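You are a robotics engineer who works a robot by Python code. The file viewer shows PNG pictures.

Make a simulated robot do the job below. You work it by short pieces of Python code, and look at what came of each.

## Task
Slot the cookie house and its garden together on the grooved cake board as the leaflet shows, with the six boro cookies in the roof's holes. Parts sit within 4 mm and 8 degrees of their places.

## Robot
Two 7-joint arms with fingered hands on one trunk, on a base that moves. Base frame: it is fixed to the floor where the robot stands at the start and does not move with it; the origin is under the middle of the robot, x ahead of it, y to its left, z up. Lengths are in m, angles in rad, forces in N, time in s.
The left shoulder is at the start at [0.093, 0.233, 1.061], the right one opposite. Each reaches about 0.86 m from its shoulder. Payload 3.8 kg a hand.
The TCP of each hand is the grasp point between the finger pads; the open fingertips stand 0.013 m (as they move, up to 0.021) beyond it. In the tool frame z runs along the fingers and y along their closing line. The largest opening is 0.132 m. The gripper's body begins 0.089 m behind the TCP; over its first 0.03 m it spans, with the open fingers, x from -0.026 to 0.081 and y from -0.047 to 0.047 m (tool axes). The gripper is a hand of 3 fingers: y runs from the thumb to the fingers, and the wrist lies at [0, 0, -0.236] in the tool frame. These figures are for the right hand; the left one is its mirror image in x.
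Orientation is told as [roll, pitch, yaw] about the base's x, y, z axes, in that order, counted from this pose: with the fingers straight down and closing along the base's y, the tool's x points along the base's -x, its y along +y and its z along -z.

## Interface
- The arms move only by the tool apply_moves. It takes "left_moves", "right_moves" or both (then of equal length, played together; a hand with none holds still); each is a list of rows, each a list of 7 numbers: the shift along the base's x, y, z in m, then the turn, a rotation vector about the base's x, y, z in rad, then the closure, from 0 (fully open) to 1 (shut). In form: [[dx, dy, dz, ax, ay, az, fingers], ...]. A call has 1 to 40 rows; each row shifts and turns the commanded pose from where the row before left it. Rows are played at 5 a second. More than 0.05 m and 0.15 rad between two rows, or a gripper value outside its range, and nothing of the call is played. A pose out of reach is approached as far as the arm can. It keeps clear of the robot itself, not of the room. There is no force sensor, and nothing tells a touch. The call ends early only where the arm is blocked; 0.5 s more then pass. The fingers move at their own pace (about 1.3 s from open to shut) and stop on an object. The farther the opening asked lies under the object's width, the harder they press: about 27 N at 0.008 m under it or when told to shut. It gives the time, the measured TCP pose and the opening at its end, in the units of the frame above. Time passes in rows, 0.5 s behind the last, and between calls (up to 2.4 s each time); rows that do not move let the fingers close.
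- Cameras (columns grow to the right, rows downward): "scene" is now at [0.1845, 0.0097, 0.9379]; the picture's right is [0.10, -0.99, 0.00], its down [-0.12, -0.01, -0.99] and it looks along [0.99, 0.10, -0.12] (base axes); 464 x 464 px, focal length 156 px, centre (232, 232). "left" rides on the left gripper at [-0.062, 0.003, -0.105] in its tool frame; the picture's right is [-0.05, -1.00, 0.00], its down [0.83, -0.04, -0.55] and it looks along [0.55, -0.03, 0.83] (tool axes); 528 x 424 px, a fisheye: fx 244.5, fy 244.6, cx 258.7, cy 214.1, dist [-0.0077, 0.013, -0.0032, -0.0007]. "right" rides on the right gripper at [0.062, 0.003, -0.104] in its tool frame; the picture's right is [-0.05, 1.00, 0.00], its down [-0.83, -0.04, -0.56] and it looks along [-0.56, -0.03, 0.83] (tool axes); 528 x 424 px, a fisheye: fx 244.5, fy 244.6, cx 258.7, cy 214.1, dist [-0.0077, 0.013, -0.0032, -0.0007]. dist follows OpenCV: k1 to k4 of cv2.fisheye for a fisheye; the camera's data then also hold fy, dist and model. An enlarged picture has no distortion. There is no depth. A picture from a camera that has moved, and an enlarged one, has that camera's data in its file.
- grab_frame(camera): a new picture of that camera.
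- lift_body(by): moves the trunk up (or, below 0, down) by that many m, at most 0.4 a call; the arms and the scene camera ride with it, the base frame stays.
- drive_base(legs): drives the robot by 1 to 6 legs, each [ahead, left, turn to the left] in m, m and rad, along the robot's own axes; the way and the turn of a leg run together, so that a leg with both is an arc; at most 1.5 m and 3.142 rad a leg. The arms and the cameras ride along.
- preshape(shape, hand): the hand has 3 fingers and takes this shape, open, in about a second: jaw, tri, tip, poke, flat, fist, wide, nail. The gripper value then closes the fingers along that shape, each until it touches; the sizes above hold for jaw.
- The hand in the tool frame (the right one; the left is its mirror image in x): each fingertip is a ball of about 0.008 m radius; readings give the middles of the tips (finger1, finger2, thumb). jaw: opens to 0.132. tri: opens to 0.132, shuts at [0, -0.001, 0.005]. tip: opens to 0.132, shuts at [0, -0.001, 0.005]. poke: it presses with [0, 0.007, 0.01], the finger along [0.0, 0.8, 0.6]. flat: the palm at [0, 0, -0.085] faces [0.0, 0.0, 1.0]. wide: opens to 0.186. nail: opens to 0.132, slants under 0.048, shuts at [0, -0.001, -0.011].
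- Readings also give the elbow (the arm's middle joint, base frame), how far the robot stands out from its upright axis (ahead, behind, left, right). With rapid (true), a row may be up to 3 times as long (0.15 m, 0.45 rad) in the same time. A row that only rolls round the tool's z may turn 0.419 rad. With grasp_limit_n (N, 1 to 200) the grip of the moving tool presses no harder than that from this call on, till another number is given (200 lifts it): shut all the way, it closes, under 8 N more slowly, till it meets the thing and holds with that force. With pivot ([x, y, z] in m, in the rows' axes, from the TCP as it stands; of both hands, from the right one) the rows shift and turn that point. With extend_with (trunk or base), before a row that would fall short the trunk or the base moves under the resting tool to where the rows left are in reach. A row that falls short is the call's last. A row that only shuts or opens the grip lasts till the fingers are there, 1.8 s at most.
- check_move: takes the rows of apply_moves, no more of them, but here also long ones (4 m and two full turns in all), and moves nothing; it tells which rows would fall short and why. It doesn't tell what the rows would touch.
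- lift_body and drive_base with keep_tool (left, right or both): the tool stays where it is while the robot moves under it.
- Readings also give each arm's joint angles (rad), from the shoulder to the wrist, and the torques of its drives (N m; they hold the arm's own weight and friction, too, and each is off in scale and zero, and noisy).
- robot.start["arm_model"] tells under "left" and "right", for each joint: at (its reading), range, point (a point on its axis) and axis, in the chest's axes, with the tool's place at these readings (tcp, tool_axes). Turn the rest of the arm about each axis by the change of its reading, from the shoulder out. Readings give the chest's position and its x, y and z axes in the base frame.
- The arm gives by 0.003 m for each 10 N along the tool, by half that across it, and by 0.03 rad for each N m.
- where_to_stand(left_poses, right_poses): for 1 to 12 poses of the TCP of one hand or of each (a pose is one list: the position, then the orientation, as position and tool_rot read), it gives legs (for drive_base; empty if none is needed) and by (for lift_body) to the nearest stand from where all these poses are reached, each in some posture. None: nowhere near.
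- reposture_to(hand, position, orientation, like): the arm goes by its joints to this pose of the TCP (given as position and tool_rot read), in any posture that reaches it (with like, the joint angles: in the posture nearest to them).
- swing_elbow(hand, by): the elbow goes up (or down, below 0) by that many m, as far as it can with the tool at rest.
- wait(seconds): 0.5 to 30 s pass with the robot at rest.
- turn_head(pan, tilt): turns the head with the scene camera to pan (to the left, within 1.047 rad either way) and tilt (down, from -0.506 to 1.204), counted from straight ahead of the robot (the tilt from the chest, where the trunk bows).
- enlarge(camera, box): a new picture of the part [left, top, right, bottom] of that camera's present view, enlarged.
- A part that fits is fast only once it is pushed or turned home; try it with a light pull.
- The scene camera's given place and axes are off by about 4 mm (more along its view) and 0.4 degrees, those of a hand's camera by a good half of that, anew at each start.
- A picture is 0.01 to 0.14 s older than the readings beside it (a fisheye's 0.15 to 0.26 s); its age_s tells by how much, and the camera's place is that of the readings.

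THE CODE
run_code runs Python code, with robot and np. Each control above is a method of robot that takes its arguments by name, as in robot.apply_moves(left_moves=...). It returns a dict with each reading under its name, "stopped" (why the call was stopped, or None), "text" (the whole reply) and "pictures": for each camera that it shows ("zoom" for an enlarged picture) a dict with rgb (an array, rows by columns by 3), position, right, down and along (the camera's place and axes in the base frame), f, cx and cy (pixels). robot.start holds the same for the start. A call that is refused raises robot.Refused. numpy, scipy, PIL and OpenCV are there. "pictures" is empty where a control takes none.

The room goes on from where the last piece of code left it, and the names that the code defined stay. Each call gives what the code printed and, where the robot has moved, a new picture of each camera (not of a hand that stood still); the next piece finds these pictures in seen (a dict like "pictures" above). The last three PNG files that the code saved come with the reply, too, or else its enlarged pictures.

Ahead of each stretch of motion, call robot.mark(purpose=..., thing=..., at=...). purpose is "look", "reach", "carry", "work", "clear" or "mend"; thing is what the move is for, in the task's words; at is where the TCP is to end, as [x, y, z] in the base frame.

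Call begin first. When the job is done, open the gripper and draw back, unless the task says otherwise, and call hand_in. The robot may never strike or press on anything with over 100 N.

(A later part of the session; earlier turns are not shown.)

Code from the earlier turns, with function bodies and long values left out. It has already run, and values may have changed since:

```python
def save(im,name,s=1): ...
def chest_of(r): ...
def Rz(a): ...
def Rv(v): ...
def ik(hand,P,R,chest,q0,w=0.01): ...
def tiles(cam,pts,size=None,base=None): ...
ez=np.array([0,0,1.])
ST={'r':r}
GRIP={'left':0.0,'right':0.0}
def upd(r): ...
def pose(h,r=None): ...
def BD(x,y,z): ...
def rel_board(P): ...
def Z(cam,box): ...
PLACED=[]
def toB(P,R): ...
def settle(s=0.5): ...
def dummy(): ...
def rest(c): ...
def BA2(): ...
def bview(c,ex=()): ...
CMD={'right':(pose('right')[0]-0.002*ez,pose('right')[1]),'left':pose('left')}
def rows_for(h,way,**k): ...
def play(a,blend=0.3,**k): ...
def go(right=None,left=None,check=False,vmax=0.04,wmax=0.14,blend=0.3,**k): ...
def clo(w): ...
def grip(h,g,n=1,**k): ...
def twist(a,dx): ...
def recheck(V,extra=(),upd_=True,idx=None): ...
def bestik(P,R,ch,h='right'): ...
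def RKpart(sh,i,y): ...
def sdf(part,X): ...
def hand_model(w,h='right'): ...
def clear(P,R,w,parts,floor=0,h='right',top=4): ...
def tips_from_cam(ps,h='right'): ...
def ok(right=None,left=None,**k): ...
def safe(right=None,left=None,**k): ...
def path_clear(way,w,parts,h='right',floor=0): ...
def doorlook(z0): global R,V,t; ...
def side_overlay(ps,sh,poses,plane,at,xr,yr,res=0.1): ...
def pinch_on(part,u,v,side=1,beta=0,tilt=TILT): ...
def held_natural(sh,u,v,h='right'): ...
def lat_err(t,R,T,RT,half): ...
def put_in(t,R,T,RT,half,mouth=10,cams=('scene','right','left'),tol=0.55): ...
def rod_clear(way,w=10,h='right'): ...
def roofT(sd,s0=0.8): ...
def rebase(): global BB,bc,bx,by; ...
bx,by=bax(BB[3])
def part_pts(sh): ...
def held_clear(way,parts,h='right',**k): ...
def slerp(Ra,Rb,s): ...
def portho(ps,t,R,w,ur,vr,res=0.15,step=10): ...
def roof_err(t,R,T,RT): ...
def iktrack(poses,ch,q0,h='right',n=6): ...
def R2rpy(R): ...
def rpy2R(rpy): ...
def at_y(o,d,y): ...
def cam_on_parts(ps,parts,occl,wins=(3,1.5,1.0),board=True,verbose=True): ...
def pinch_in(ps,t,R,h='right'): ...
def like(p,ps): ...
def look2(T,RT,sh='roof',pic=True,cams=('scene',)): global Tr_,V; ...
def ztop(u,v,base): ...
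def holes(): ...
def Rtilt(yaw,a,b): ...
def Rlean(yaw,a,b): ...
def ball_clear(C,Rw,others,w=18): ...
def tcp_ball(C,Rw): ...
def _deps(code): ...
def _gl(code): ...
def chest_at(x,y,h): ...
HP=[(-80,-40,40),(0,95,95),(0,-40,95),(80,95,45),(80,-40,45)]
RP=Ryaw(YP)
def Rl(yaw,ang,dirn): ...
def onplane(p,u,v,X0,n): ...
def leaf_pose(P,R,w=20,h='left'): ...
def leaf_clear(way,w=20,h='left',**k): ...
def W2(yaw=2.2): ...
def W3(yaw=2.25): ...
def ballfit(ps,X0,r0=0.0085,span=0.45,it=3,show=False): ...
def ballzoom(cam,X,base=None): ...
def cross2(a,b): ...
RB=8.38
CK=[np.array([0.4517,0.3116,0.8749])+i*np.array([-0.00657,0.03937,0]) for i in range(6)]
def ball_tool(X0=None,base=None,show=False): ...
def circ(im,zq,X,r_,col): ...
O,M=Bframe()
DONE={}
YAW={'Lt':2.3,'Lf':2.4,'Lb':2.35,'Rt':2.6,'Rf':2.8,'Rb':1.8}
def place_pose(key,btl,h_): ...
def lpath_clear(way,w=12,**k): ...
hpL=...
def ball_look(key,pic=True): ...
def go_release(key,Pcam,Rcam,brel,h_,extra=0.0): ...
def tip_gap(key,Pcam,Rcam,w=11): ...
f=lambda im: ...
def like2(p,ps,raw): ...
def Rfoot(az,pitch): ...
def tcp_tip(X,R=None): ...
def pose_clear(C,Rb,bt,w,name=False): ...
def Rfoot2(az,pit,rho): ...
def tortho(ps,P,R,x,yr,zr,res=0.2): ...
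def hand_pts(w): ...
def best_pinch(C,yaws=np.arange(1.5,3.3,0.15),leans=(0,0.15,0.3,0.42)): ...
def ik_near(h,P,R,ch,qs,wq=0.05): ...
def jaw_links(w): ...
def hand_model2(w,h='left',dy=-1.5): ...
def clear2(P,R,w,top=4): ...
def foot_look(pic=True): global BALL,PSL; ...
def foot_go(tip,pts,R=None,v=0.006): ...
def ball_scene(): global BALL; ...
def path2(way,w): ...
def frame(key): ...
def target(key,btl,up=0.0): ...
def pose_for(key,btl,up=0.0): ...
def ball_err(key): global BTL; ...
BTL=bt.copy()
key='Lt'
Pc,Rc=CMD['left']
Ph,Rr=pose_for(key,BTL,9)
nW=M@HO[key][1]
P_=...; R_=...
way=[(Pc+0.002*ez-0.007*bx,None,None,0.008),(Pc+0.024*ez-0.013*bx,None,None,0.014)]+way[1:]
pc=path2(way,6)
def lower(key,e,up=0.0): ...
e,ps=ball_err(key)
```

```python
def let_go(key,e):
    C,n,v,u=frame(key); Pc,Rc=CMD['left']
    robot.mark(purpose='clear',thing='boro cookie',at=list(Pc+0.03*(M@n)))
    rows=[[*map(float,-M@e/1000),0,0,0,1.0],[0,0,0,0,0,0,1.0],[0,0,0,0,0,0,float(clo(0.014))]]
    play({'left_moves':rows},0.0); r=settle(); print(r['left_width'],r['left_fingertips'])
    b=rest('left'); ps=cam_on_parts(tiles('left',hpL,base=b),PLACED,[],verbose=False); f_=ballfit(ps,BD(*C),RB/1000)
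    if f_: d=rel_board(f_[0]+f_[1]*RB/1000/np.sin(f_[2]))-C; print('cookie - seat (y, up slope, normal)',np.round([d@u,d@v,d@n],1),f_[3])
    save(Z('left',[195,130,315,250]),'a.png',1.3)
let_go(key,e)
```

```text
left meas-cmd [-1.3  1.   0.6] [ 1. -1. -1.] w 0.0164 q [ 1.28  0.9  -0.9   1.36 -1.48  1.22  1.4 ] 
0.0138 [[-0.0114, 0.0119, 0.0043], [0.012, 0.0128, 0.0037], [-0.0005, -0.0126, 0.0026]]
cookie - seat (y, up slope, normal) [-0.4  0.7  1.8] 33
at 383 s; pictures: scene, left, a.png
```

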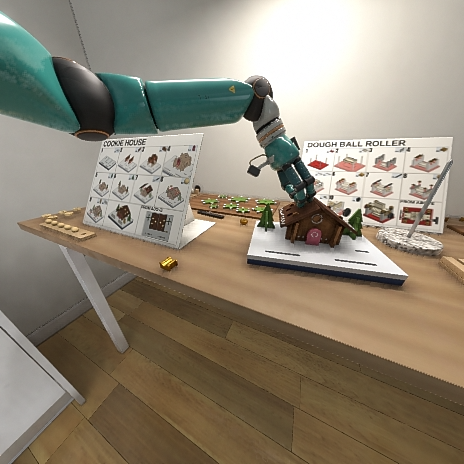

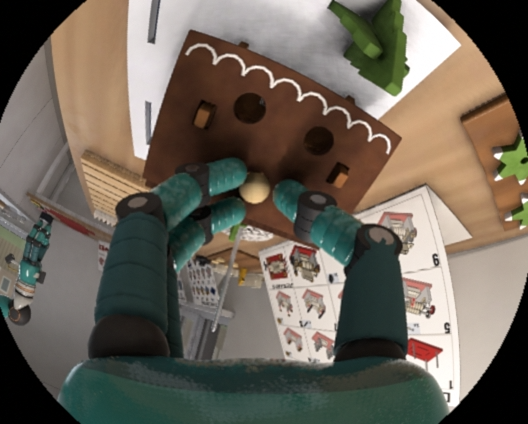

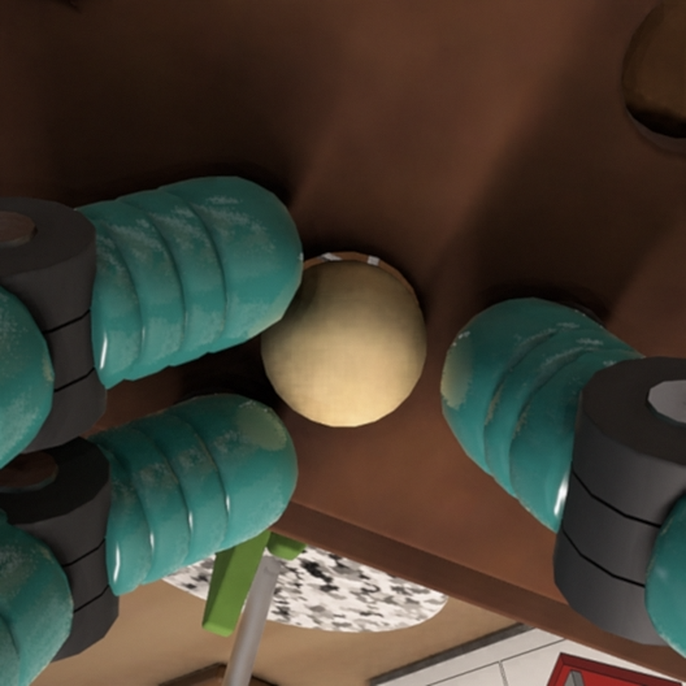

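```python
SEAT=3.9
def holes():
    out={}
    for nm,k,sg in (('L',9,-1),('R',10,1)):
        _,t_,R_=PLACED[k]; n=R_[:,2]*np.sign(R_[2,2])
        for hn,(u,v) in (('f',(-20,25.9)),('b',(20,25.9)),('t',(0,63.7))): out[nm+hn]=(t_+R_@[u,v,0]+n*(3+SEAT),n)
    return out
HO=holes(); DONE['Lt']=HO['Lt'][0]
def target(key,btl,up=0.0):
    C,n,v,u=frame(key); return C+(max(15.3-btl[2]-SEAT,0.4)+up)*n+0.4*v
BT=np.array([0,0.8,11.3])
def clear2(P,R,w,top=4):
    nm,X,rad=hand_model2(w); Pb,Rb=toB(P,R); W=Pb+X@Rb.T; res={}
    for j,p_ in enumerate(PLACED): d=sdf(p_,W)-rad; i=np.argmin(d); res[f'{p_[0]}{j}:{nm[i]}']=round(float(d[i]),1)
    for kk,c_ in DONE.items(): d=np.linalg.norm(W-c_,axis=1)-RB-rad; i=np.argmin(d); res[f'{kk}:{nm[i]}']=round(float(d[i]),1)
    d=np.where((np.abs(W[:,0])<140+rad)&(np.abs(W[:,1])<100+rad),W[:,2],W[:,2]+24)-rad; i=np.argmin(d); res['floor:'+nm[i]]=round(float(d[i]),1)
    return sorted(res.items(),key=lambda x:x[1])[:top]
def path3(way,skip=0):
    P,R=CMD['left']; worst=(99,''); wl=(999,'')
    for j,rw in enumerate(rows_for('left',way)):
        P=P+np.array(rw[:3]); R=Rv(np.array(rw[3:6]))@R; w_=max(132*(1-rw[6]),6)
        if j>=skip: c_=clear2(P,R,w_,1)[0]; worst=min(worst,(c_[1],c_[0]))
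        wl=min(wl,leaf_pose(P,R,w_))
    return worst,wl
def to_tray(i,key,mid):
    Pc,Rc=CMD['left']; nW=M@HO[key][1]; Phv=CK[i]-RP@BT/1000+0.024*ez
    way=[(Pc+0.008*nW,None,None,0.008),(Pc+0.03*nW+0.005*ez,None,None,0.025)]+mid(Rc)+[(Phv+np.array([0.008,-0.045,0.025]),RP,clo(0.023),0.048),(Phv+0.008*ez,RP,clo(0.023),0.03),(Phv,RP,clo(0.023),0.01)]
    pc=path3(way,2); print(pc); assert pc[0][0]>4 and pc[1][0]>20
    robot.mark(purpose='reach',thing='boro cookie',at=list(CK[i]-RP@BT/1000))
    safe(left=way); r=settle()
    bt,X,ni=ball_tool(CK[i],show=True); print(np.round(bt,2),np.round(X,4),ni,r['left_fingertips'],r['left_joint angles']); return bt
def midL(Rc): return [(np.array([0.63,-0.11,1.015]),slerp(Rc,Rl(2.25,0.25,0.9),0.6),clo(0.023),0.048),(np.array([0.52,0.03,0.985]),Rl(2.25,0.2,0.8),clo(0.023),0.048)]
bt=to_tray(1,'Lt',midL)
```

```text
((25.8, 'Lt:f2d'), (36, 'tp'))
21 every row is in reach
left meas-cmd [-0.2  0.3 -0.4] [-4.  5. -2.] w 0.0222 q [ 0.61  1.99 -1.17  1.45 -1.    1.02  0.28] 
[-1.25  0.93 35.36] [0.4437 0.3512 0.8741] 71 [[-0.0116, 0.0197, 0.0049], [0.0124, 0.0194, 0.0045], [-0.0003, -0.0207, 0.0039]] [0.611, 1.99, -1.173, 1.457, -1.002, 1.018, 0.279]
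at 388 s; pictures: scene, left, a.png
```

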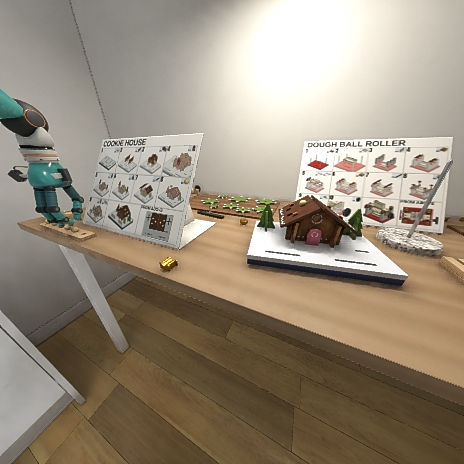

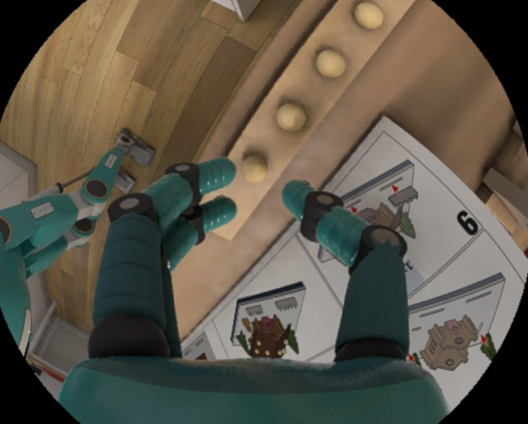

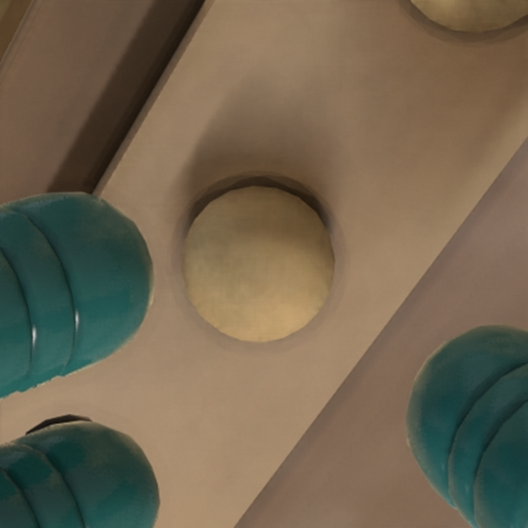

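```python
def pick_down(bt):
    Pc,Rc=CMD['left']; Pm,Rm=pose('left'); d=Rm@(bt-BT)/1000
    go(left=[(Pc+d+0.007*ez,None,None,0.01),(Pc+d,None,None,0.004)],blend=0); r=settle()
    bt,X,ni=ball_tool(); print('before closing',np.round(bt,2),ni); return bt
def pinch_ball(bt):
    global BTL
    e=bt-BT
    if abs(e[0])>1.8 or abs(e[1])>2.0 or not -0.6<e[2]<0.7: print('not closing'); return False
    r=grip('left',1.0,grasp_limit_n=5); r=settle()
    bt,X,ni=ball_tool(); print('closed',np.round(bt,2),ni,r['left_width'],r['left_fingertips']); BTL=bt.copy(); return True
bt=pick_down(bt); okp=pinch_ball(bt); save(Z('left',[195,130,315,250]),'a.png',1.3)
```

```text
left meas-cmd [-0.6  0.5 -0.1] [-3.  4. -2.] w 0.0222 q [ 0.59  1.95 -1.19  1.44 -1.01  0.97  0.28] 
before closing [ 0.28  0.45 11.71] 72
left meas-cmd [-1.   0.9  0.1] [-0.  4. -2.] w 0.0049 q [ 0.59  1.95 -1.19  1.44 -1.01  0.97  0.28] 
closed [ 0.76  1.28 12.6 ] 22 0.0035 [[-0.012, 0.0083, 0.0049], [0.0129, 0.0095, 0.0044], [-0.0006, -0.011, 0.004]]
at 392 s; pictures: scene, left, a.png
```

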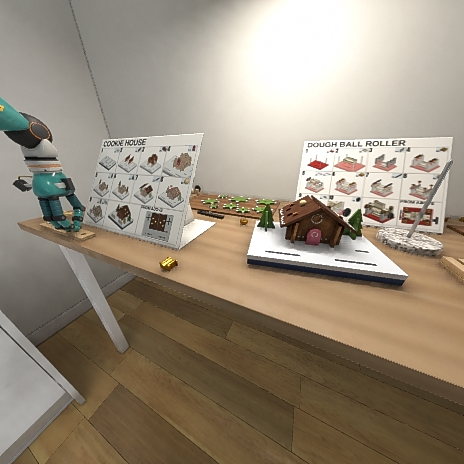

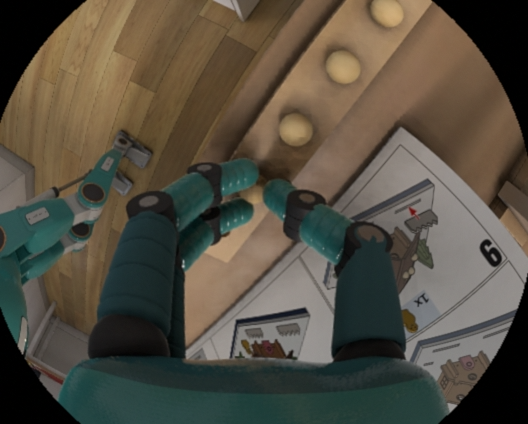

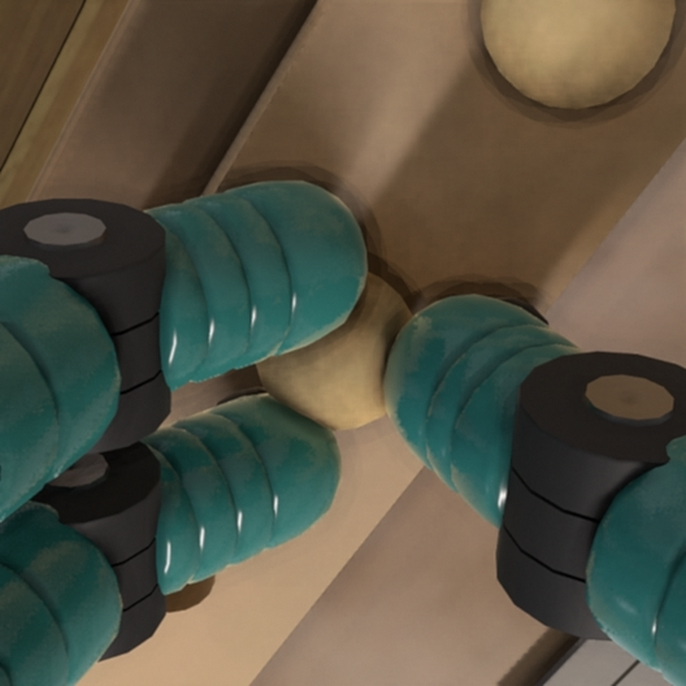

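```python
robot.mark(purpose='mend',thing='boro cookie',at=list(CMD['left'][0]-0.0014*ez))
r=grip('left',clo(0.011)); r=settle()
play({'left_moves':[[0,0,-0.0015,0,0,0,GRIP['left']]]},0.0); r=settle()
bt,X,ni=ball_tool(); print('before closing',np.round(bt,2),ni,r['left_fingertips'])
BT=np.array([0,0.8,10.5]); okp=pinch_ball(bt); save(Z('left',[195,130,315,250]),'a.png',1.3)
```

```text
left meas-cmd [ 0.3  0.4 -0.1] [-3.  4. -2.] w 0.0107 q [ 0.59  1.95 -1.19  1.44 -1.01  0.97  0.28] 
left meas-cmd [-0.6  0.8  1.3] [-3.  4. -2.] w 0.011 q [ 0.59  1.95 -1.19  1.44 -1.01  0.97  0.28] 
before closing [ 0.29  0.93 10.38] 52 [[-0.0115, 0.0131, 0.0052], [0.0125, 0.0132, 0.0054], [-0.0003, -0.0146, 0.0038]]
left meas-cmd [-0.6  0.8  1.4] [-3.  4. -2.] w 0.0063 q [ 0.59  1.95 -1.19  1.44 -1.01  0.97  0.28] 
closed [ 0.25  1.15 10.33] 40 0.0069 [[-0.0122, 0.0109, 0.0054], [0.0125, 0.0116, 0.0052], [0.0001, -0.0111, 0.0033]]
at 396 s; pictures: scene, left, a.png
```

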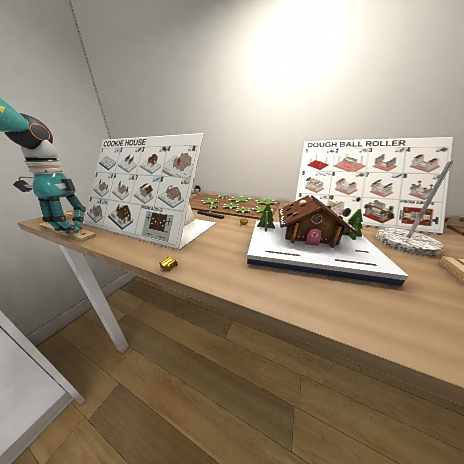

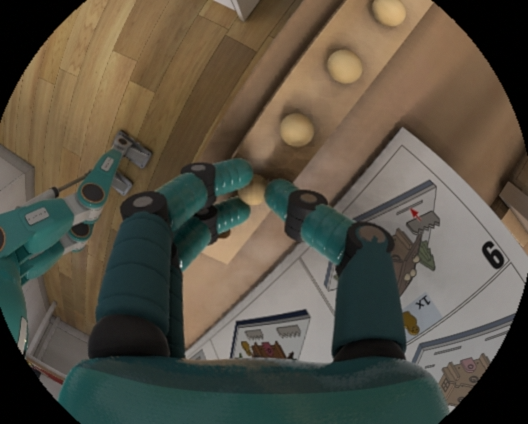

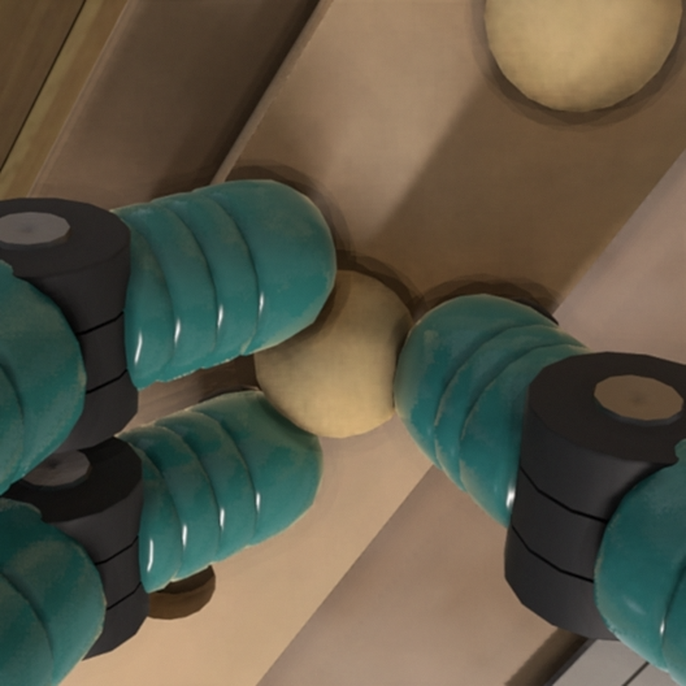

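```python
def yaw_scan(key,btl):
    C,n,v,u=frame(key); out=[]; obs=[PLACED[i] for i in (2,3,5,6,7,8)]+[PLACED[10 if key[0]=='L' else 9]]
    for yaw in np.arange(1.4,3.3,0.15):
        Rb=M.T@Rlean(yaw,np.arctan2(n[0],n[2]),0); nm,X,rad=hand_model2(15); yt=15/2+8.6
        X=np.vstack([X]+[[[x_+dx,s_*(yt+3.5)-1.5,12.5]] for x_,s_ in ((12,1),(-12,1),(0,-1)) for dx in (-3,3)]); rad=np.r_[rad,[2.8]*6]
        W=target(key,btl)+(X-btl)@Rb.T
        d=np.min([sdf(p_,W) for p_ in obs]+[np.linalg.norm(W-c_,axis=1)-RB for c_ in DONE.values()],axis=0)-rad; out.append((round(float(yaw),2),round(float(d.min()),1)))
    return out
def lift_check(key):
    global BTL
    Pc,Rc=CMD['left']; robot.mark(purpose='carry',thing='boro cookie',at=list(BD(*HO[key][0])))
    go(left=[(Pc+0.009*ez,None,None,0.0045)],blend=0); r=settle()
    bt,X,ni=ball_tool(); print('lifted',np.round(bt,2),ni,r['left_width']); good=abs(bt[2]-BTL[2])<1.2 and r['left_width']>0.0045
    if good: BTL=bt.copy()
    return good
good=lift_check('Lb'); print(good); print(yaw_scan('Lb',BTL)); print(yaw_scan('Lf',BTL)); dummy()
```

```text
left meas-cmd [-1.   0.5  0.2] [-2.  5. -2.] w 0.0061 q [ 0.59  1.97 -1.18  1.45 -1.    0.98  0.28] 
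lifted [ 0.24  1.37 10.6 ] 39 0.0061
True
[(1.4, -4.0), (1.55, -4.1), (1.7, -3.3), (1.85, 0.0), (2.0, 2.8), (2.15, 5.1), (2.3, 5.7), (2.45, 5.7), (2.6, 6.3), (2.75, 7.7), (2.9, 7.2), (3.05, 2.1), (3.2, -3.1)]
[(1.4, -1.1), (1.55, -3.6), (1.7, -3.6), (1.85, -3.6), (2.0, -2.0), (2.15, -0.3), (2.3, 1.7), (2.45, 2.9), (2.6, 0.1), (2.75, -2.7), (2.9, -3.0), (3.05, -3.6), (3.2, -3.6)]
at 397 s; pictures: scene, left, a.png
```

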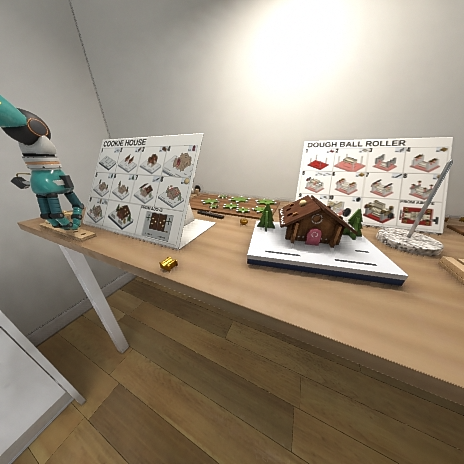

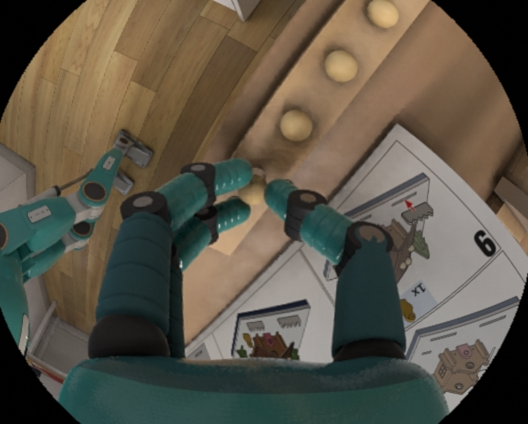

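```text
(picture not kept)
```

```python
def carry_ball(key,mid):
    Pc,Rc=CMD['left']; Ph,Rr=pose_for(key,BTL,8); nW=M@HO[key][1]
    way=[(Pc+0.02*ez,None,None,0.02),(Pc+np.array([0.012,-0.06,0.055]),None,None,0.04)]+mid(Rr)+[(Ph+0.02*nW,Rr,None,0.035),(Ph,Rr,None,0.011)]
    pc=path3(way); print(pc); assert pc[0][0]>4 and pc[1][0]>20
    safe(left=way); r=settle(); return ball_err(key)[0]
def cmidL(Rr): return [(np.array([0.52,0.03,0.985]),Rl(2.25,0.2,0.8),None,0.048),(np.array([0.64,-0.125,1.01]),slerp(Rl(2.25,0.25,0.9),Rr,0.5),None,0.048)]
key='Lb'; YAW['Lb']=2.4; YAW['Lf']=2.43
e=carry_ball(key,cmidL)
lower(key,e,0.5); e,ps=ball_err(key); save(Z('left',[195,130,315,250]),'a.png',1.3)
```

```text
((10.3, 'roof9:f2d'), (36, 'tp'))
20 every row is in reach
left meas-cmd [1.1 1.2 0.7] [-1.  1. -0.] w 0.0062 q [ 1.23  0.95 -0.85  1.33 -1.46  1.24  1.4 ] 
in hand [ 0.3  1.5 10.8] 32 w 0.0062 | err along y, up slope, normal [-2.1  0.7  8.9] tilt 0.3
left meas-cmd [ 0.3  1.2 -0.2] [-1.  1. -0.] w 0.0066 q [ 1.23  0.93 -0.86  1.31 -1.47  1.23  1.4 ] 
in hand [ 0.2  1.5 10.8] 32 w 0.0067 | err along y, up slope, normal [-0.4 -0.1  0.1] tilt 0.4
at 404 s; pictures: scene, left, a.png
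```

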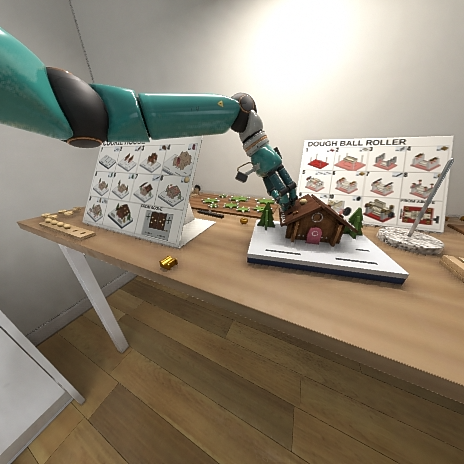

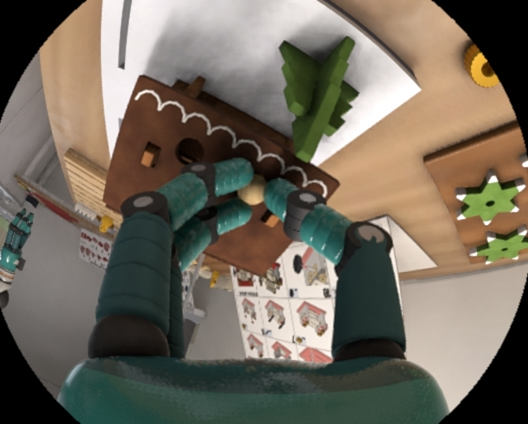

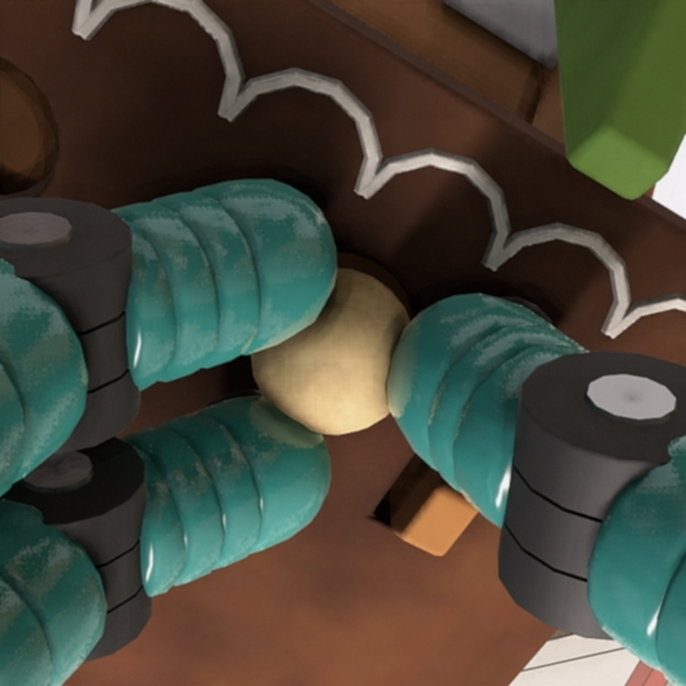

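```python
def let_go(key):
    C,n,v,u=frame(key); Pc,Rc=CMD['left']
    robot.mark(purpose='clear',thing='boro cookie',at=list(Pc+0.03*(M@n)))
    grip('left',clo(0.013)); r=settle(); print(r['left_width'],r['left_fingertips'])
    b=rest('left'); ps=cam_on_parts(tiles('left',hpL,base=b),PLACED,[],verbose=False); f_=ballfit(ps,BD(*C),RB/1000); good=False
    if f_:
        d=rel_board(f_[0]+f_[1]*RB/1000/np.sin(f_[2]))-C; print('cookie - seat (y, up slope, normal)',np.round([d@u,d@v,d@n],1),f_[3]); good=np.linalg.norm(d)<2.5 and f_[3]>20
    if good: DONE[key]=C
    save(Z('left',[195,130,315,250]),'a.png',1.3); return good
print(let_go(key))
```

```text
left meas-cmd [ 0.1  1.4 -0.6] [-1.  1. -0.] w 0.0117 q [ 1.23  0.93 -0.86  1.31 -1.47  1.23  1.4 ] 
0.012 [[-0.0125, 0.0131, 0.0048], [0.0118, 0.0128, 0.0051], [0.0009, -0.0141, 0.004]]
cookie - seat (y, up slope, normal) [-0.5 -0.2 -0.1] 46
True
at 405 s; pictures: scene, left, a.png
```

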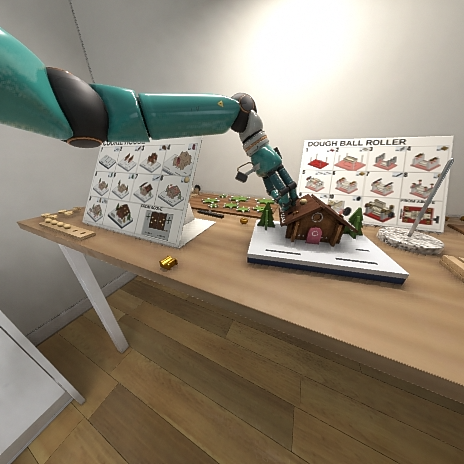

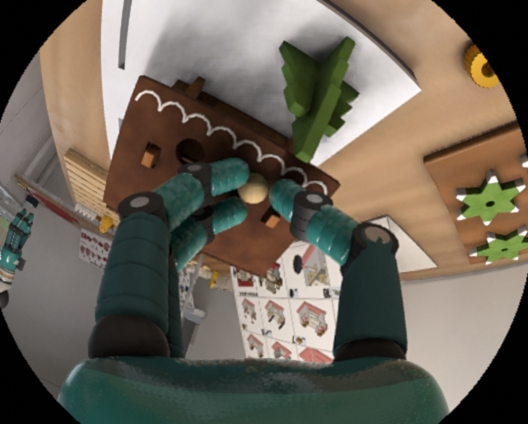

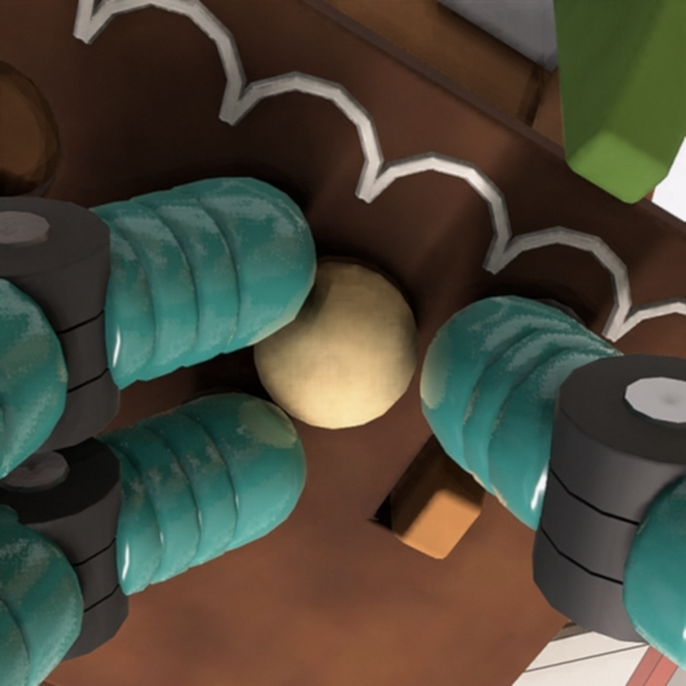

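```python
BT=np.array([0,0.8,10.5]); WOP=0.017
def to_tray(i,key,mid):
    Pc,Rc=CMD['left']; nW=M@HO[key][1]; Phv=CK[i]-RP@BT/1000+0.022*ez+np.array([-0.001,0.0,0])
    way=[(Pc+0.008*nW,None,None,0.006),(Pc+0.03*nW+0.005*ez,None,None,0.025)]+[(w_[0],w_[1],clo(WOP),w_[3]) for w_ in mid(Rc)]+[(Phv+np.array([0.008,-0.045,0.025]),RP,None,0.048),(Phv+0.008*ez,RP,None,0.03),(Phv,RP,None,0.01)]
    pc=path3(way,2); print(pc); assert pc[0][0]>4 and pc[1][0]>20
    robot.mark(purpose='reach',thing='boro cookie',at=list(CK[i]-RP@BT/1000))
    safe(left=way); r=settle()
    bt,X,ni=ball_tool(CK[i],show=True); print(np.round(bt,2),np.round(X,4),ni,r['left_fingertips']); assert ni>30 and np.linalg.norm(X-CK[i])<0.006
    return bt
def pinch_ball(bt):
    global BTL
    e=bt-BT
    if abs(e[0])>1.8 or abs(e[1])>1.8 or not -0.9<e[2]<0.5: print('not closing'); return False
    r=grip('left',1.0,grasp_limit_n=5); r=settle()
    bt,X,ni=ball_tool(); print('closed',np.round(bt,2),ni,r['left_width'],r['left_fingertips']); BTL=bt.copy(); return r['left_width']>0.0048
def pick_down(bt):
    Pc,Rc=CMD['left']; Pm,Rm=pose('left'); d=Rm@(bt-BT)/1000-0.0004*ez
    go(left=[(Pc+d+0.008*ez,None,None,0.01),(Pc+d,None,None,0.004)],blend=0); r=settle()
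    bt,X,ni=ball_tool(); print('before closing',np.round(bt,2),ni); return bt
bt=to_tray(2,'Lb',midL); bt=pick_down(bt); okp=pinch_ball(bt); print(okp); save(Z('left',[195,130,315,250]),'a.png',1.3)
```

```text
((14.6, 'Lb:f2d'), (37, 'tp'))
21 every row is in reach
left meas-cmd [ 0.4 -0.  -0.2] [-1.  0. -3.] w 0.0177 q [ 0.56  1.93 -1.16  1.28 -0.94  1.06  0.13] 
[-1.42  0.51 32.06] [0.4378 0.3906 0.874 ] 64 [[-0.0116, 0.0172, 0.005], [0.0118, 0.0166, 0.0059], [-0.0003, -0.0175, 0.004]]
left meas-cmd [ 0.6 -1.1 -0.4] [-1.  0. -1.] w 0.0177 q [ 0.55  1.9  -1.18  1.27 -0.94  1.01  0.13] 
before closing [ 0.01  0.17 10.51] 70
left meas-cmd [ 0.8 -1.   0.1] [ 0. -1. -1.] w 0.0092 q [ 0.55  1.9  -1.18  1.27 -0.94  1.01  0.13] 
closed [-0.16  1.16 10.13] 38 0.0086 [[-0.0123, 0.0118, 0.0047], [0.0114, 0.0127, 0.0051], [-0.0002, -0.0113, 0.0038]]
True
at 413 s; pictures: scene, left, a.png
```

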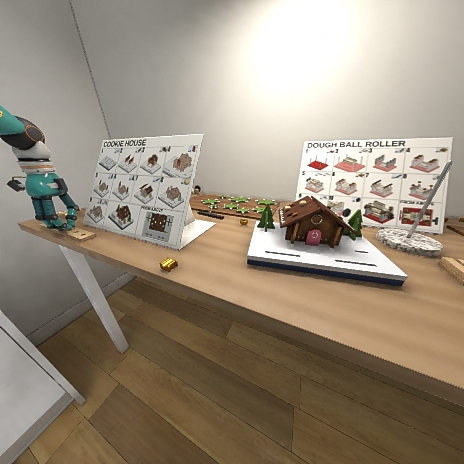

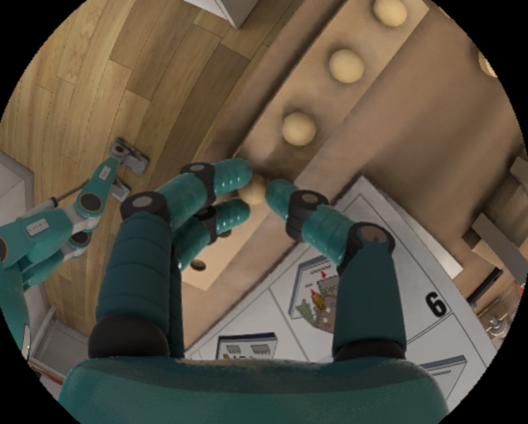

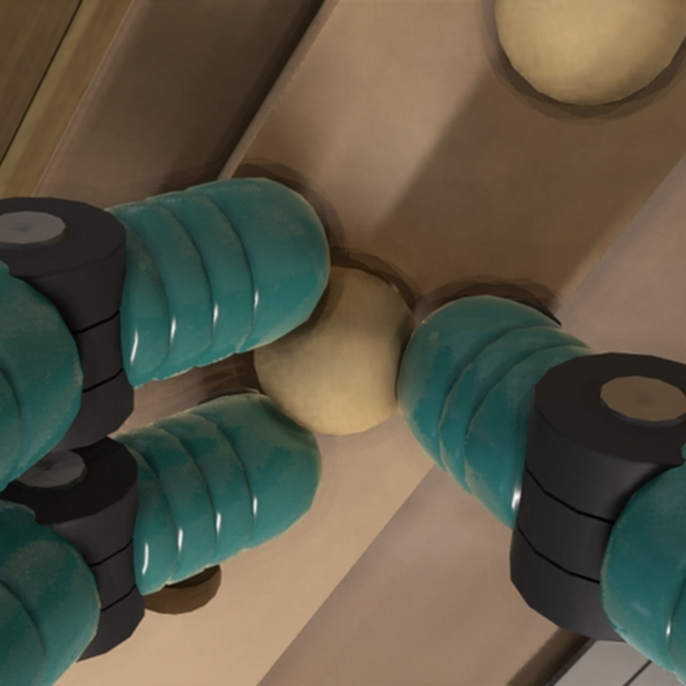

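```python
key='Lf'; good=lift_check(key); print(good, [x for x in yaw_scan(key,BTL) if 2.1<x[0]<2.7])
if good:
    e=carry_ball(key,cmidL); lower(key,e,0.4); e,ps=ball_err(key)
save(Z('left',[195,130,315,250]),'a.png',1.3)
```

```text
left meas-cmd [ 1.1 -0.8 -0.5] [ 0. -1. -1.] w 0.007 q [ 0.55  1.92 -1.17  1.28 -0.94  1.03  0.13] 
lifted [-0.07  1.28 11.02] 39 0.0067
True [(2.15, -0.3), (2.3, 1.7), (2.45, 2.6), (2.6, -0.2)]
((10.3, 'roof9:f2d'), (36, 'tp'))
20 every row is in reach
left meas-cmd [ 1.  -1.5  1.8] [-1.  1.  1.] w 0.0065 q [ 1.17  1.01 -0.83  1.54 -1.51  1.22  1.59] 
in hand [-0.1  1.3 11.2] 33 w 0.0065 | err along y, up slope, normal [-3.5  3.1  8.2] tilt 0.4
left meas-cmd [-0.3 -1.1  0. ] [-1.  1.  1.] w 0.0065 q [ 1.16  1.   -0.83  1.52 -1.52  1.2   1.57] 
in hand [-0.1  1.3 11. ] 32 w 0.0066 | err along y, up slope, normal [-0.3 -1.4  0. ] tilt 0.4
at 421 s; pictures: scene, left, a.png
```

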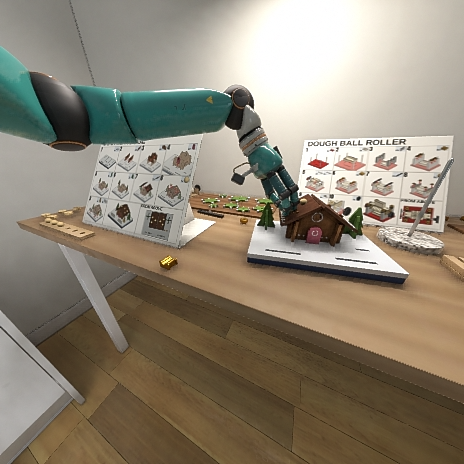

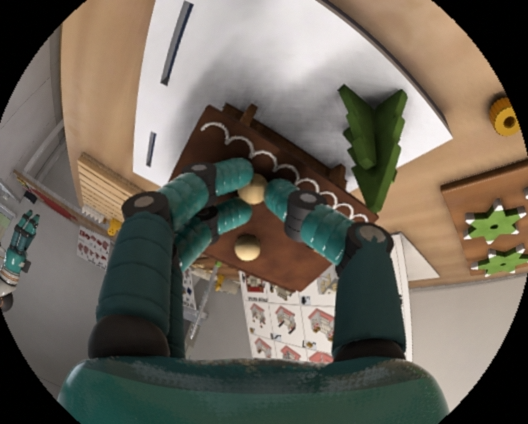

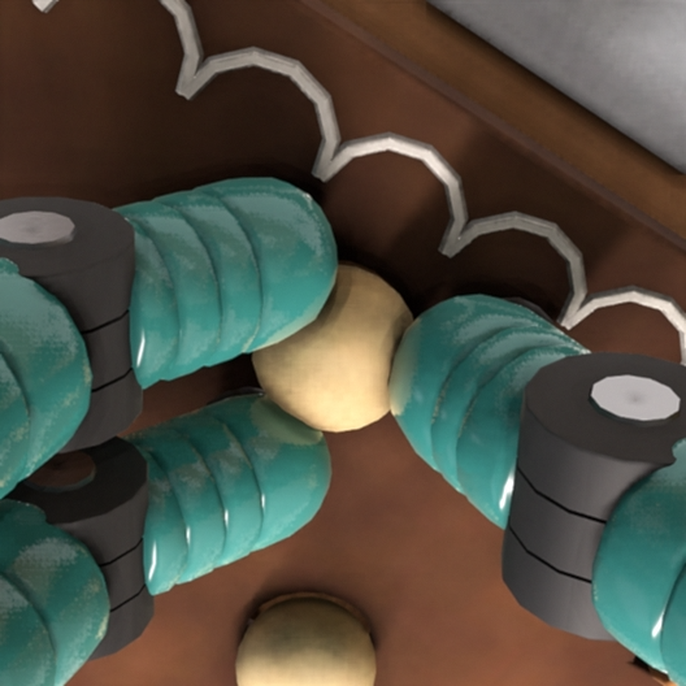

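```python
print(let_go(key))
```

```text
left meas-cmd [-0.3 -0.6 -0.3] [1. 0. 2.] w 0.0112 q [ 1.16  1.   -0.83  1.52 -1.52  1.2   1.57] 
0.0112 [[-0.0122, 0.0141, 0.0054], [0.012, 0.0141, 0.0047], [0.0003, -0.015, 0.0037]]
cookie - seat (y, up slope, normal) [-1.1 -1.   0.7] 56
True
at 423 s; pictures: scene, left, a.png
```

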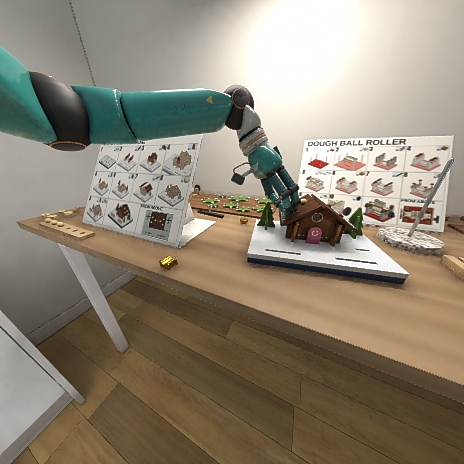

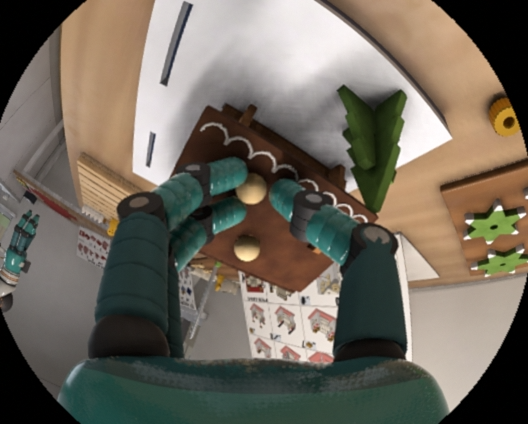

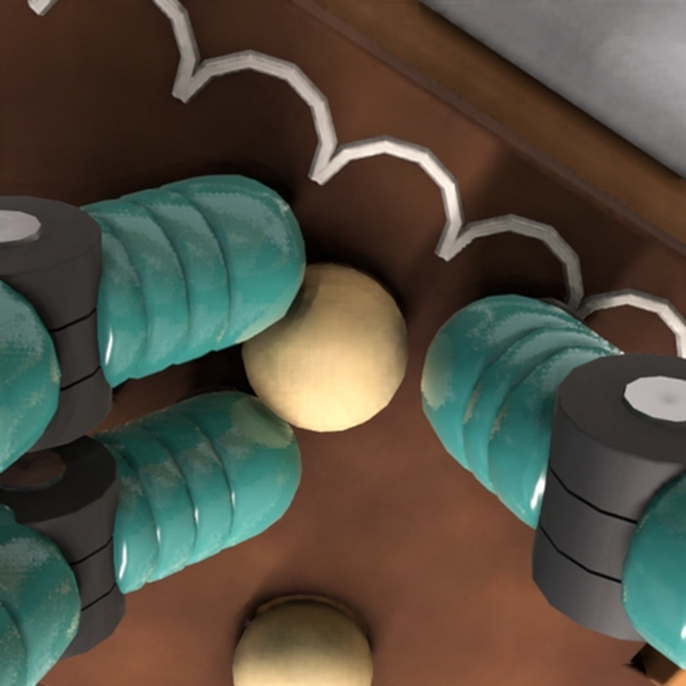

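```python
Pc,Rc=CMD['left']; nW=M@HO['Lf'][1]
safe(left=[(Pc+0.008*nW,None,None,0.006),(Pc+0.04*nW+0.01*ez,None,clo(WOP),0.025)])
robot.mark(purpose='reach',thing='boro cookie',at=list(CK[3]))
_x,_y,_h=ST['r']['robot x, y, heading']; dl=Rz(-_h)@np.array([0.298-_x,-0.322-_y,0])
r=upd(robot.drive_base(legs=[[float(dl[0]),0.0,0.0]],keep_tool='left')); print(r['stopped'],r['robot x, y, heading'],r['left_joint angles'])
for h in ('left','right'): CMD[h]=pose(h)
chL=chest_of(r); print(r['left_position'],r['right_position'])
V={c:bview(c,HP) for c in ('scene','left','right')}; recheck(V,idx=[5,7,9,10],upd_=False)
for k_ in DONE:
    f_=ballfit(V['left'],BD(*HO[k_][0]),RB/1000)
    if f_: print(k_,np.round(rel_board(f_[0]+f_[1]*RB/1000/np.sin(f_[2]))-HO[k_][0],1),f_[3])
dummy()
```

```text
4 every row is in reach
left meas-cmd [-0.7  0.2 -0.2] [1. 0. 2.] w 0.0165 q [ 1.2   1.07 -0.79  1.56 -1.45  1.27  1.57] 
None [0.2966, -0.3178, -0.049] [0.967, 1.386, -0.686, 2.155, -1.443, 1.122, 1.859]
[0.7215, -0.1586, 0.9982] [0.6878, -0.8138, 0.9943]
treeL [-106.52   50.33  -10.09] drot [-0.46 -2.43  0.38] up [-0.048 -0.002  0.999] inl 30
treeU [-108.06   49.95    0.67] drot [-0.4   0.06 -1.06] up [0.001 0.008 1.   ] inl 55
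roof [-75.13  30.03  41.94] drot [ 0.03 -0.09  0.06] up [ 0.846 -0.     0.533] inl 134
roof [77.71 30.88 40.44] drot [ 0.26 -0.09  0.12] up [-0.837 -0.006  0.547] inl 91
Lt [-0.5 -0.1  0.6] 50
Lb [-0.2 -0.3  0. ] 51
Lf [-0.  -0.  -0.2] 69
at 427 s; pictures: scene, right, left, a.png
```

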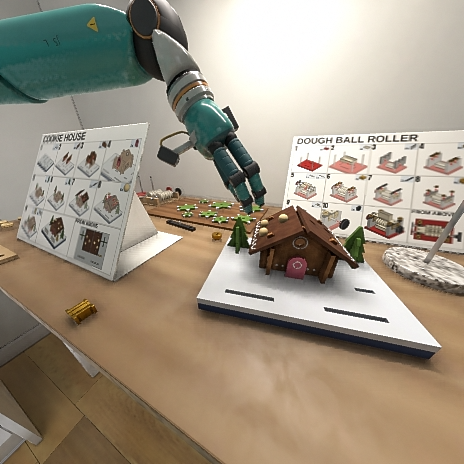

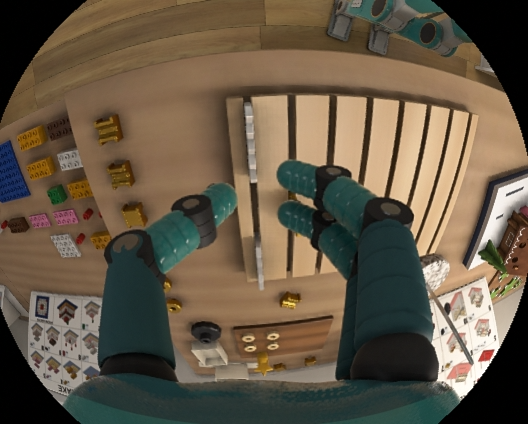

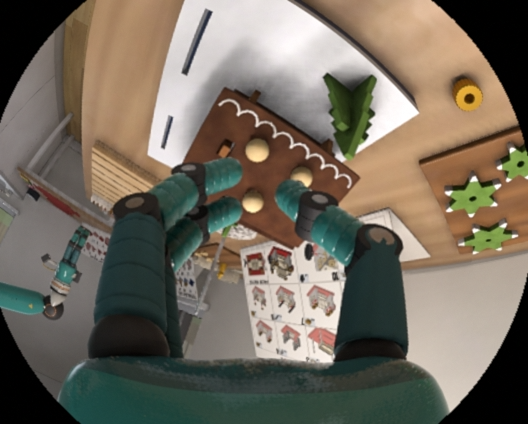

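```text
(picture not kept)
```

```python
_D=dict(DONE)
for k_ in ('Rb','Rf','Rt'):
    print(k_,yaw_scan(k_,np.array([0,1.2,10.7]))); DONE[k_]=HO[k_][0]
DONE.clear(); DONE.update(_D)
for k_,yw in (('Rb',1.7),('Rb',2.0),('Rb',3.1),('Rf',2.85),('Rf',3.0),('Rt',2.5)):
    YAW[k_]=yw; P_,R_=pose_for(k_,np.array([0,1.2,10.7]),25); q_,e_,er,m=ik('left',P_,R_,chL,np.array([1.9,0.3,-1.9,1.0,-1.1,1.7,2.0]),w=0.003); print(k_,yw,np.round(q_,2),round(e_,4),round(er,3))
def midL2(Rc): return [(np.array([0.63,-0.10,1.022]),slerp(Rc,W2()[1],0.5),None,0.048),(*W2(),None,0.048),(*W3(),None,0.048)]
def to_tray(i,key,mid,first=True):
    Pc,Rc=CMD['left']; nW=M@HO[key][1]; Phv=CK[i]-RP@BT/1000+0.022*ez+np.array([-0.001,0.0,0])
    way=([(Pc+0.008*nW,None,None,0.006),(Pc+0.03*nW+0.005*ez,None,None,0.025)] if first else [])+[(w_[0],w_[1],clo(WOP),w_[3]) for w_ in mid(Rc)]+[(Phv+np.array([0.008,-0.045,0.025]),RP,None,0.048),(Phv+0.008*ez,RP,None,0.03),(Phv,RP,None,0.01)]
    pc=path3(way,2); print(pc); assert pc[0][0]>4 and pc[1][0]>20
    robot.mark(purpose='reach',thing='boro cookie',at=list(CK[i]-RP@BT/1000))
    safe(left=way); r=settle()
    bt,X,ni=ball_tool(CK[i],show=True); print(np.round(bt,2),np.round(X,4),ni,r['left_fingertips']); assert ni>30 and np.linalg.norm(X-CK[i])<0.006
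    return bt
bt=to_tray(3,'Lf',midL2,first=False); bt=pick_down(bt); okp=pinch_ball(bt); print(okp); save(Z('left',[195,130,315,250]),'a.png',1.3)
```

```text
Rb [(1.4, 5.9), (1.55, 5.9), (1.7, 4.6), (1.85, 2.3), (2.0, -0.8), (2.15, -3.9), (2.3, -3.9), (2.45, -3.9), (2.6, -3.9), (2.75, -3.1), (2.9, -5.5), (3.05, -9.0), (3.2, -8.7)]
Rf [(1.4, 4.1), (1.55, 2.6), (1.7, 0.5), (1.85, -1.1), (2.0, -3.0), (2.15, -3.7), (2.3, -2.9), (2.45, -0.4), (2.6, 1.3), (2.75, 3.4), (2.9, 5.6), (3.05, 5.9), (3.2, 6.6)]
Rt [(1.4, 8.8), (1.55, 9.4), (1.7, 10.3), (1.85, 11.6), (2.0, 10.7), (2.15, 9.4), (2.3, 8.5), (2.45, 8.2), (2.6, 8.6), (2.75, 9.8), (2.9, 9.3), (3.05, 8.8), (3.2, 8.5)]
Rb 1.7 [ 1.91  0.04 -1.9   0.48 -1.18  1.9   0.88] 0.0 0.0
Rb 2.0 [ 1.91  0.04 -1.9   0.48 -1.18  1.9   1.19] 0.0 0.0
Rb 3.1 [ 1.93  0.05 -1.94  0.51 -1.14  1.88  2.29] 0.0 0.0
Rf 2.85 [ 2.03  0.13 -1.99  0.82 -0.99  1.78  2.23] 0.0 0.0
Rf 3.0 [ 2.03  0.12 -2.01  0.82 -0.97  1.77  2.37] 0.0 0.0
Rt 2.5 [ 2.06  0.25 -2.    0.95 -1.    1.76  1.87] 0.0 0.0
((33.4, 'floor:f1d'), (34, 'tp'))
19 every row is in reach
left meas-cmd [-1.6  1.5  1.4] [ 1. -3.  2.] w 0.0166 q [ 0.88  2.14 -1.86  1.33 -0.6   0.89 -0.33] 
[ 1.13 -0.25 32.91] [0.4304 0.4302 0.8754] 65 [[-0.0122, 0.0165, 0.0052], [0.0121, 0.016, 0.0051], [0.0003, -0.0179, 0.0036]]
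left meas-cmd [-1.4 -0.  -0.4] [ 2. -1.  2.] w 0.0166 q [ 0.87  2.1  -1.9   1.33 -0.56  0.83 -0.35] 
before closing [-0.68 -0.02 10.32] 68
left meas-cmd [-2.2  0.6  0.7] [ 4. -3.  2.] w 0.0059 q [ 0.87  2.1  -1.9   1.33 -0.57  0.83 -0.35] 
closed [-0.82  0.66 10.54] 43 0.0059 [[-0.0121, 0.0126, 0.0057], [0.0117, 0.0106, 0.0055], [-0.001, -0.0121, 0.004]]
True
at 435 s; pictures: scene, left, a.png
```

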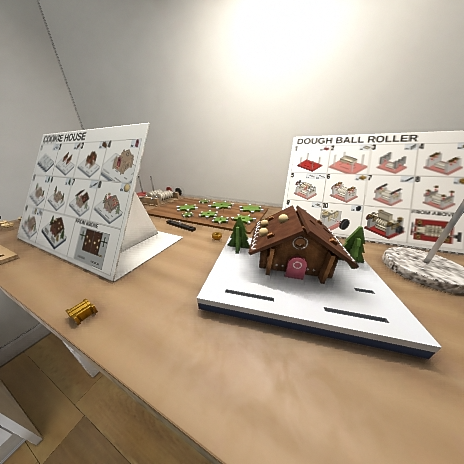

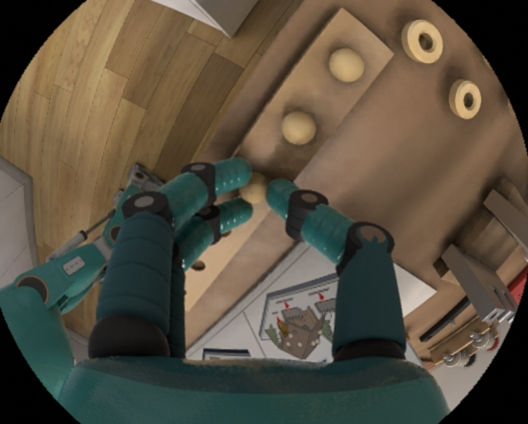

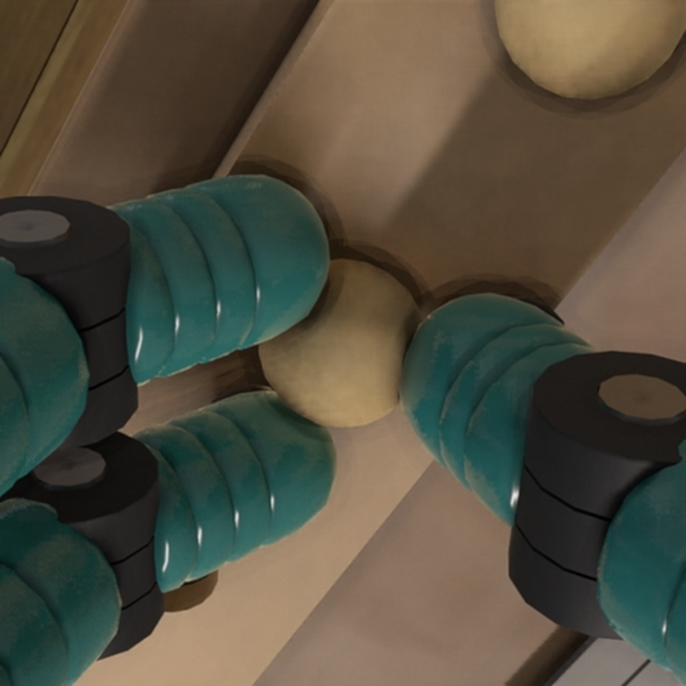

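```python
key='Rb'; YAW.update(Rb=1.62,Rf=2.92,Rt=2.2)
good=lift_check(key); print(good)
def way_right(key):
    Pc,Rc=CMD['left']; Ph,Rr=pose_for(key,BTL,8); nW=M@HO[key][1]; Rm_=Rl((2.2+YAW[key])/2,0.0,0)
    return [(Pc+0.02*ez,None,None,0.02),(Pc+np.array([0.012,-0.06,0.055]),None,None,0.04),(*W3(),None,0.048),(*W2(),None,0.048),
        (np.array([0.64,-0.11,1.03]),slerp(W2()[1],Rm_,0.7),None,0.048),(BD(0,HO[key][0][1]-8,135),slerp(Rm_,Rr,0.55),None,0.045),(Ph+0.02*ez+0.003*nW,Rr,None,0.03),(Ph,Rr,None,0.01)]
way=way_right(key); print(path3(way),rod_clear(way,h='left'),ok(left=way+[(*pose_for(key,BTL,0),None,0.01),(*pose_for(key,BTL,12),None,0.01)])); dummy()
```

```text
left meas-cmd [-1.8  0.8 -0.6] [ 2. -1.  2.] w 0.0066 q [ 0.87  2.12 -1.88  1.34 -0.58  0.85 -0.34] 
lifted [-0.7   0.85 10.75] 40 0.0063
True
30 every row is in reach
((10.3, 'roof10:f1d'), (39, 'tp')) 61 True
at 436 s; pictures: scene, left, a.png
```

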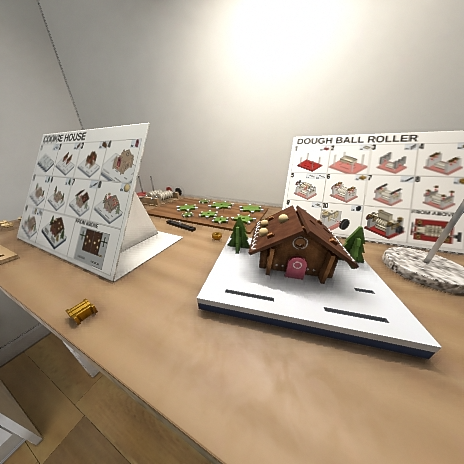

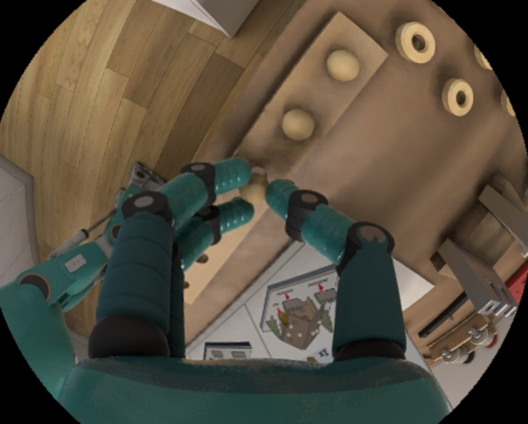

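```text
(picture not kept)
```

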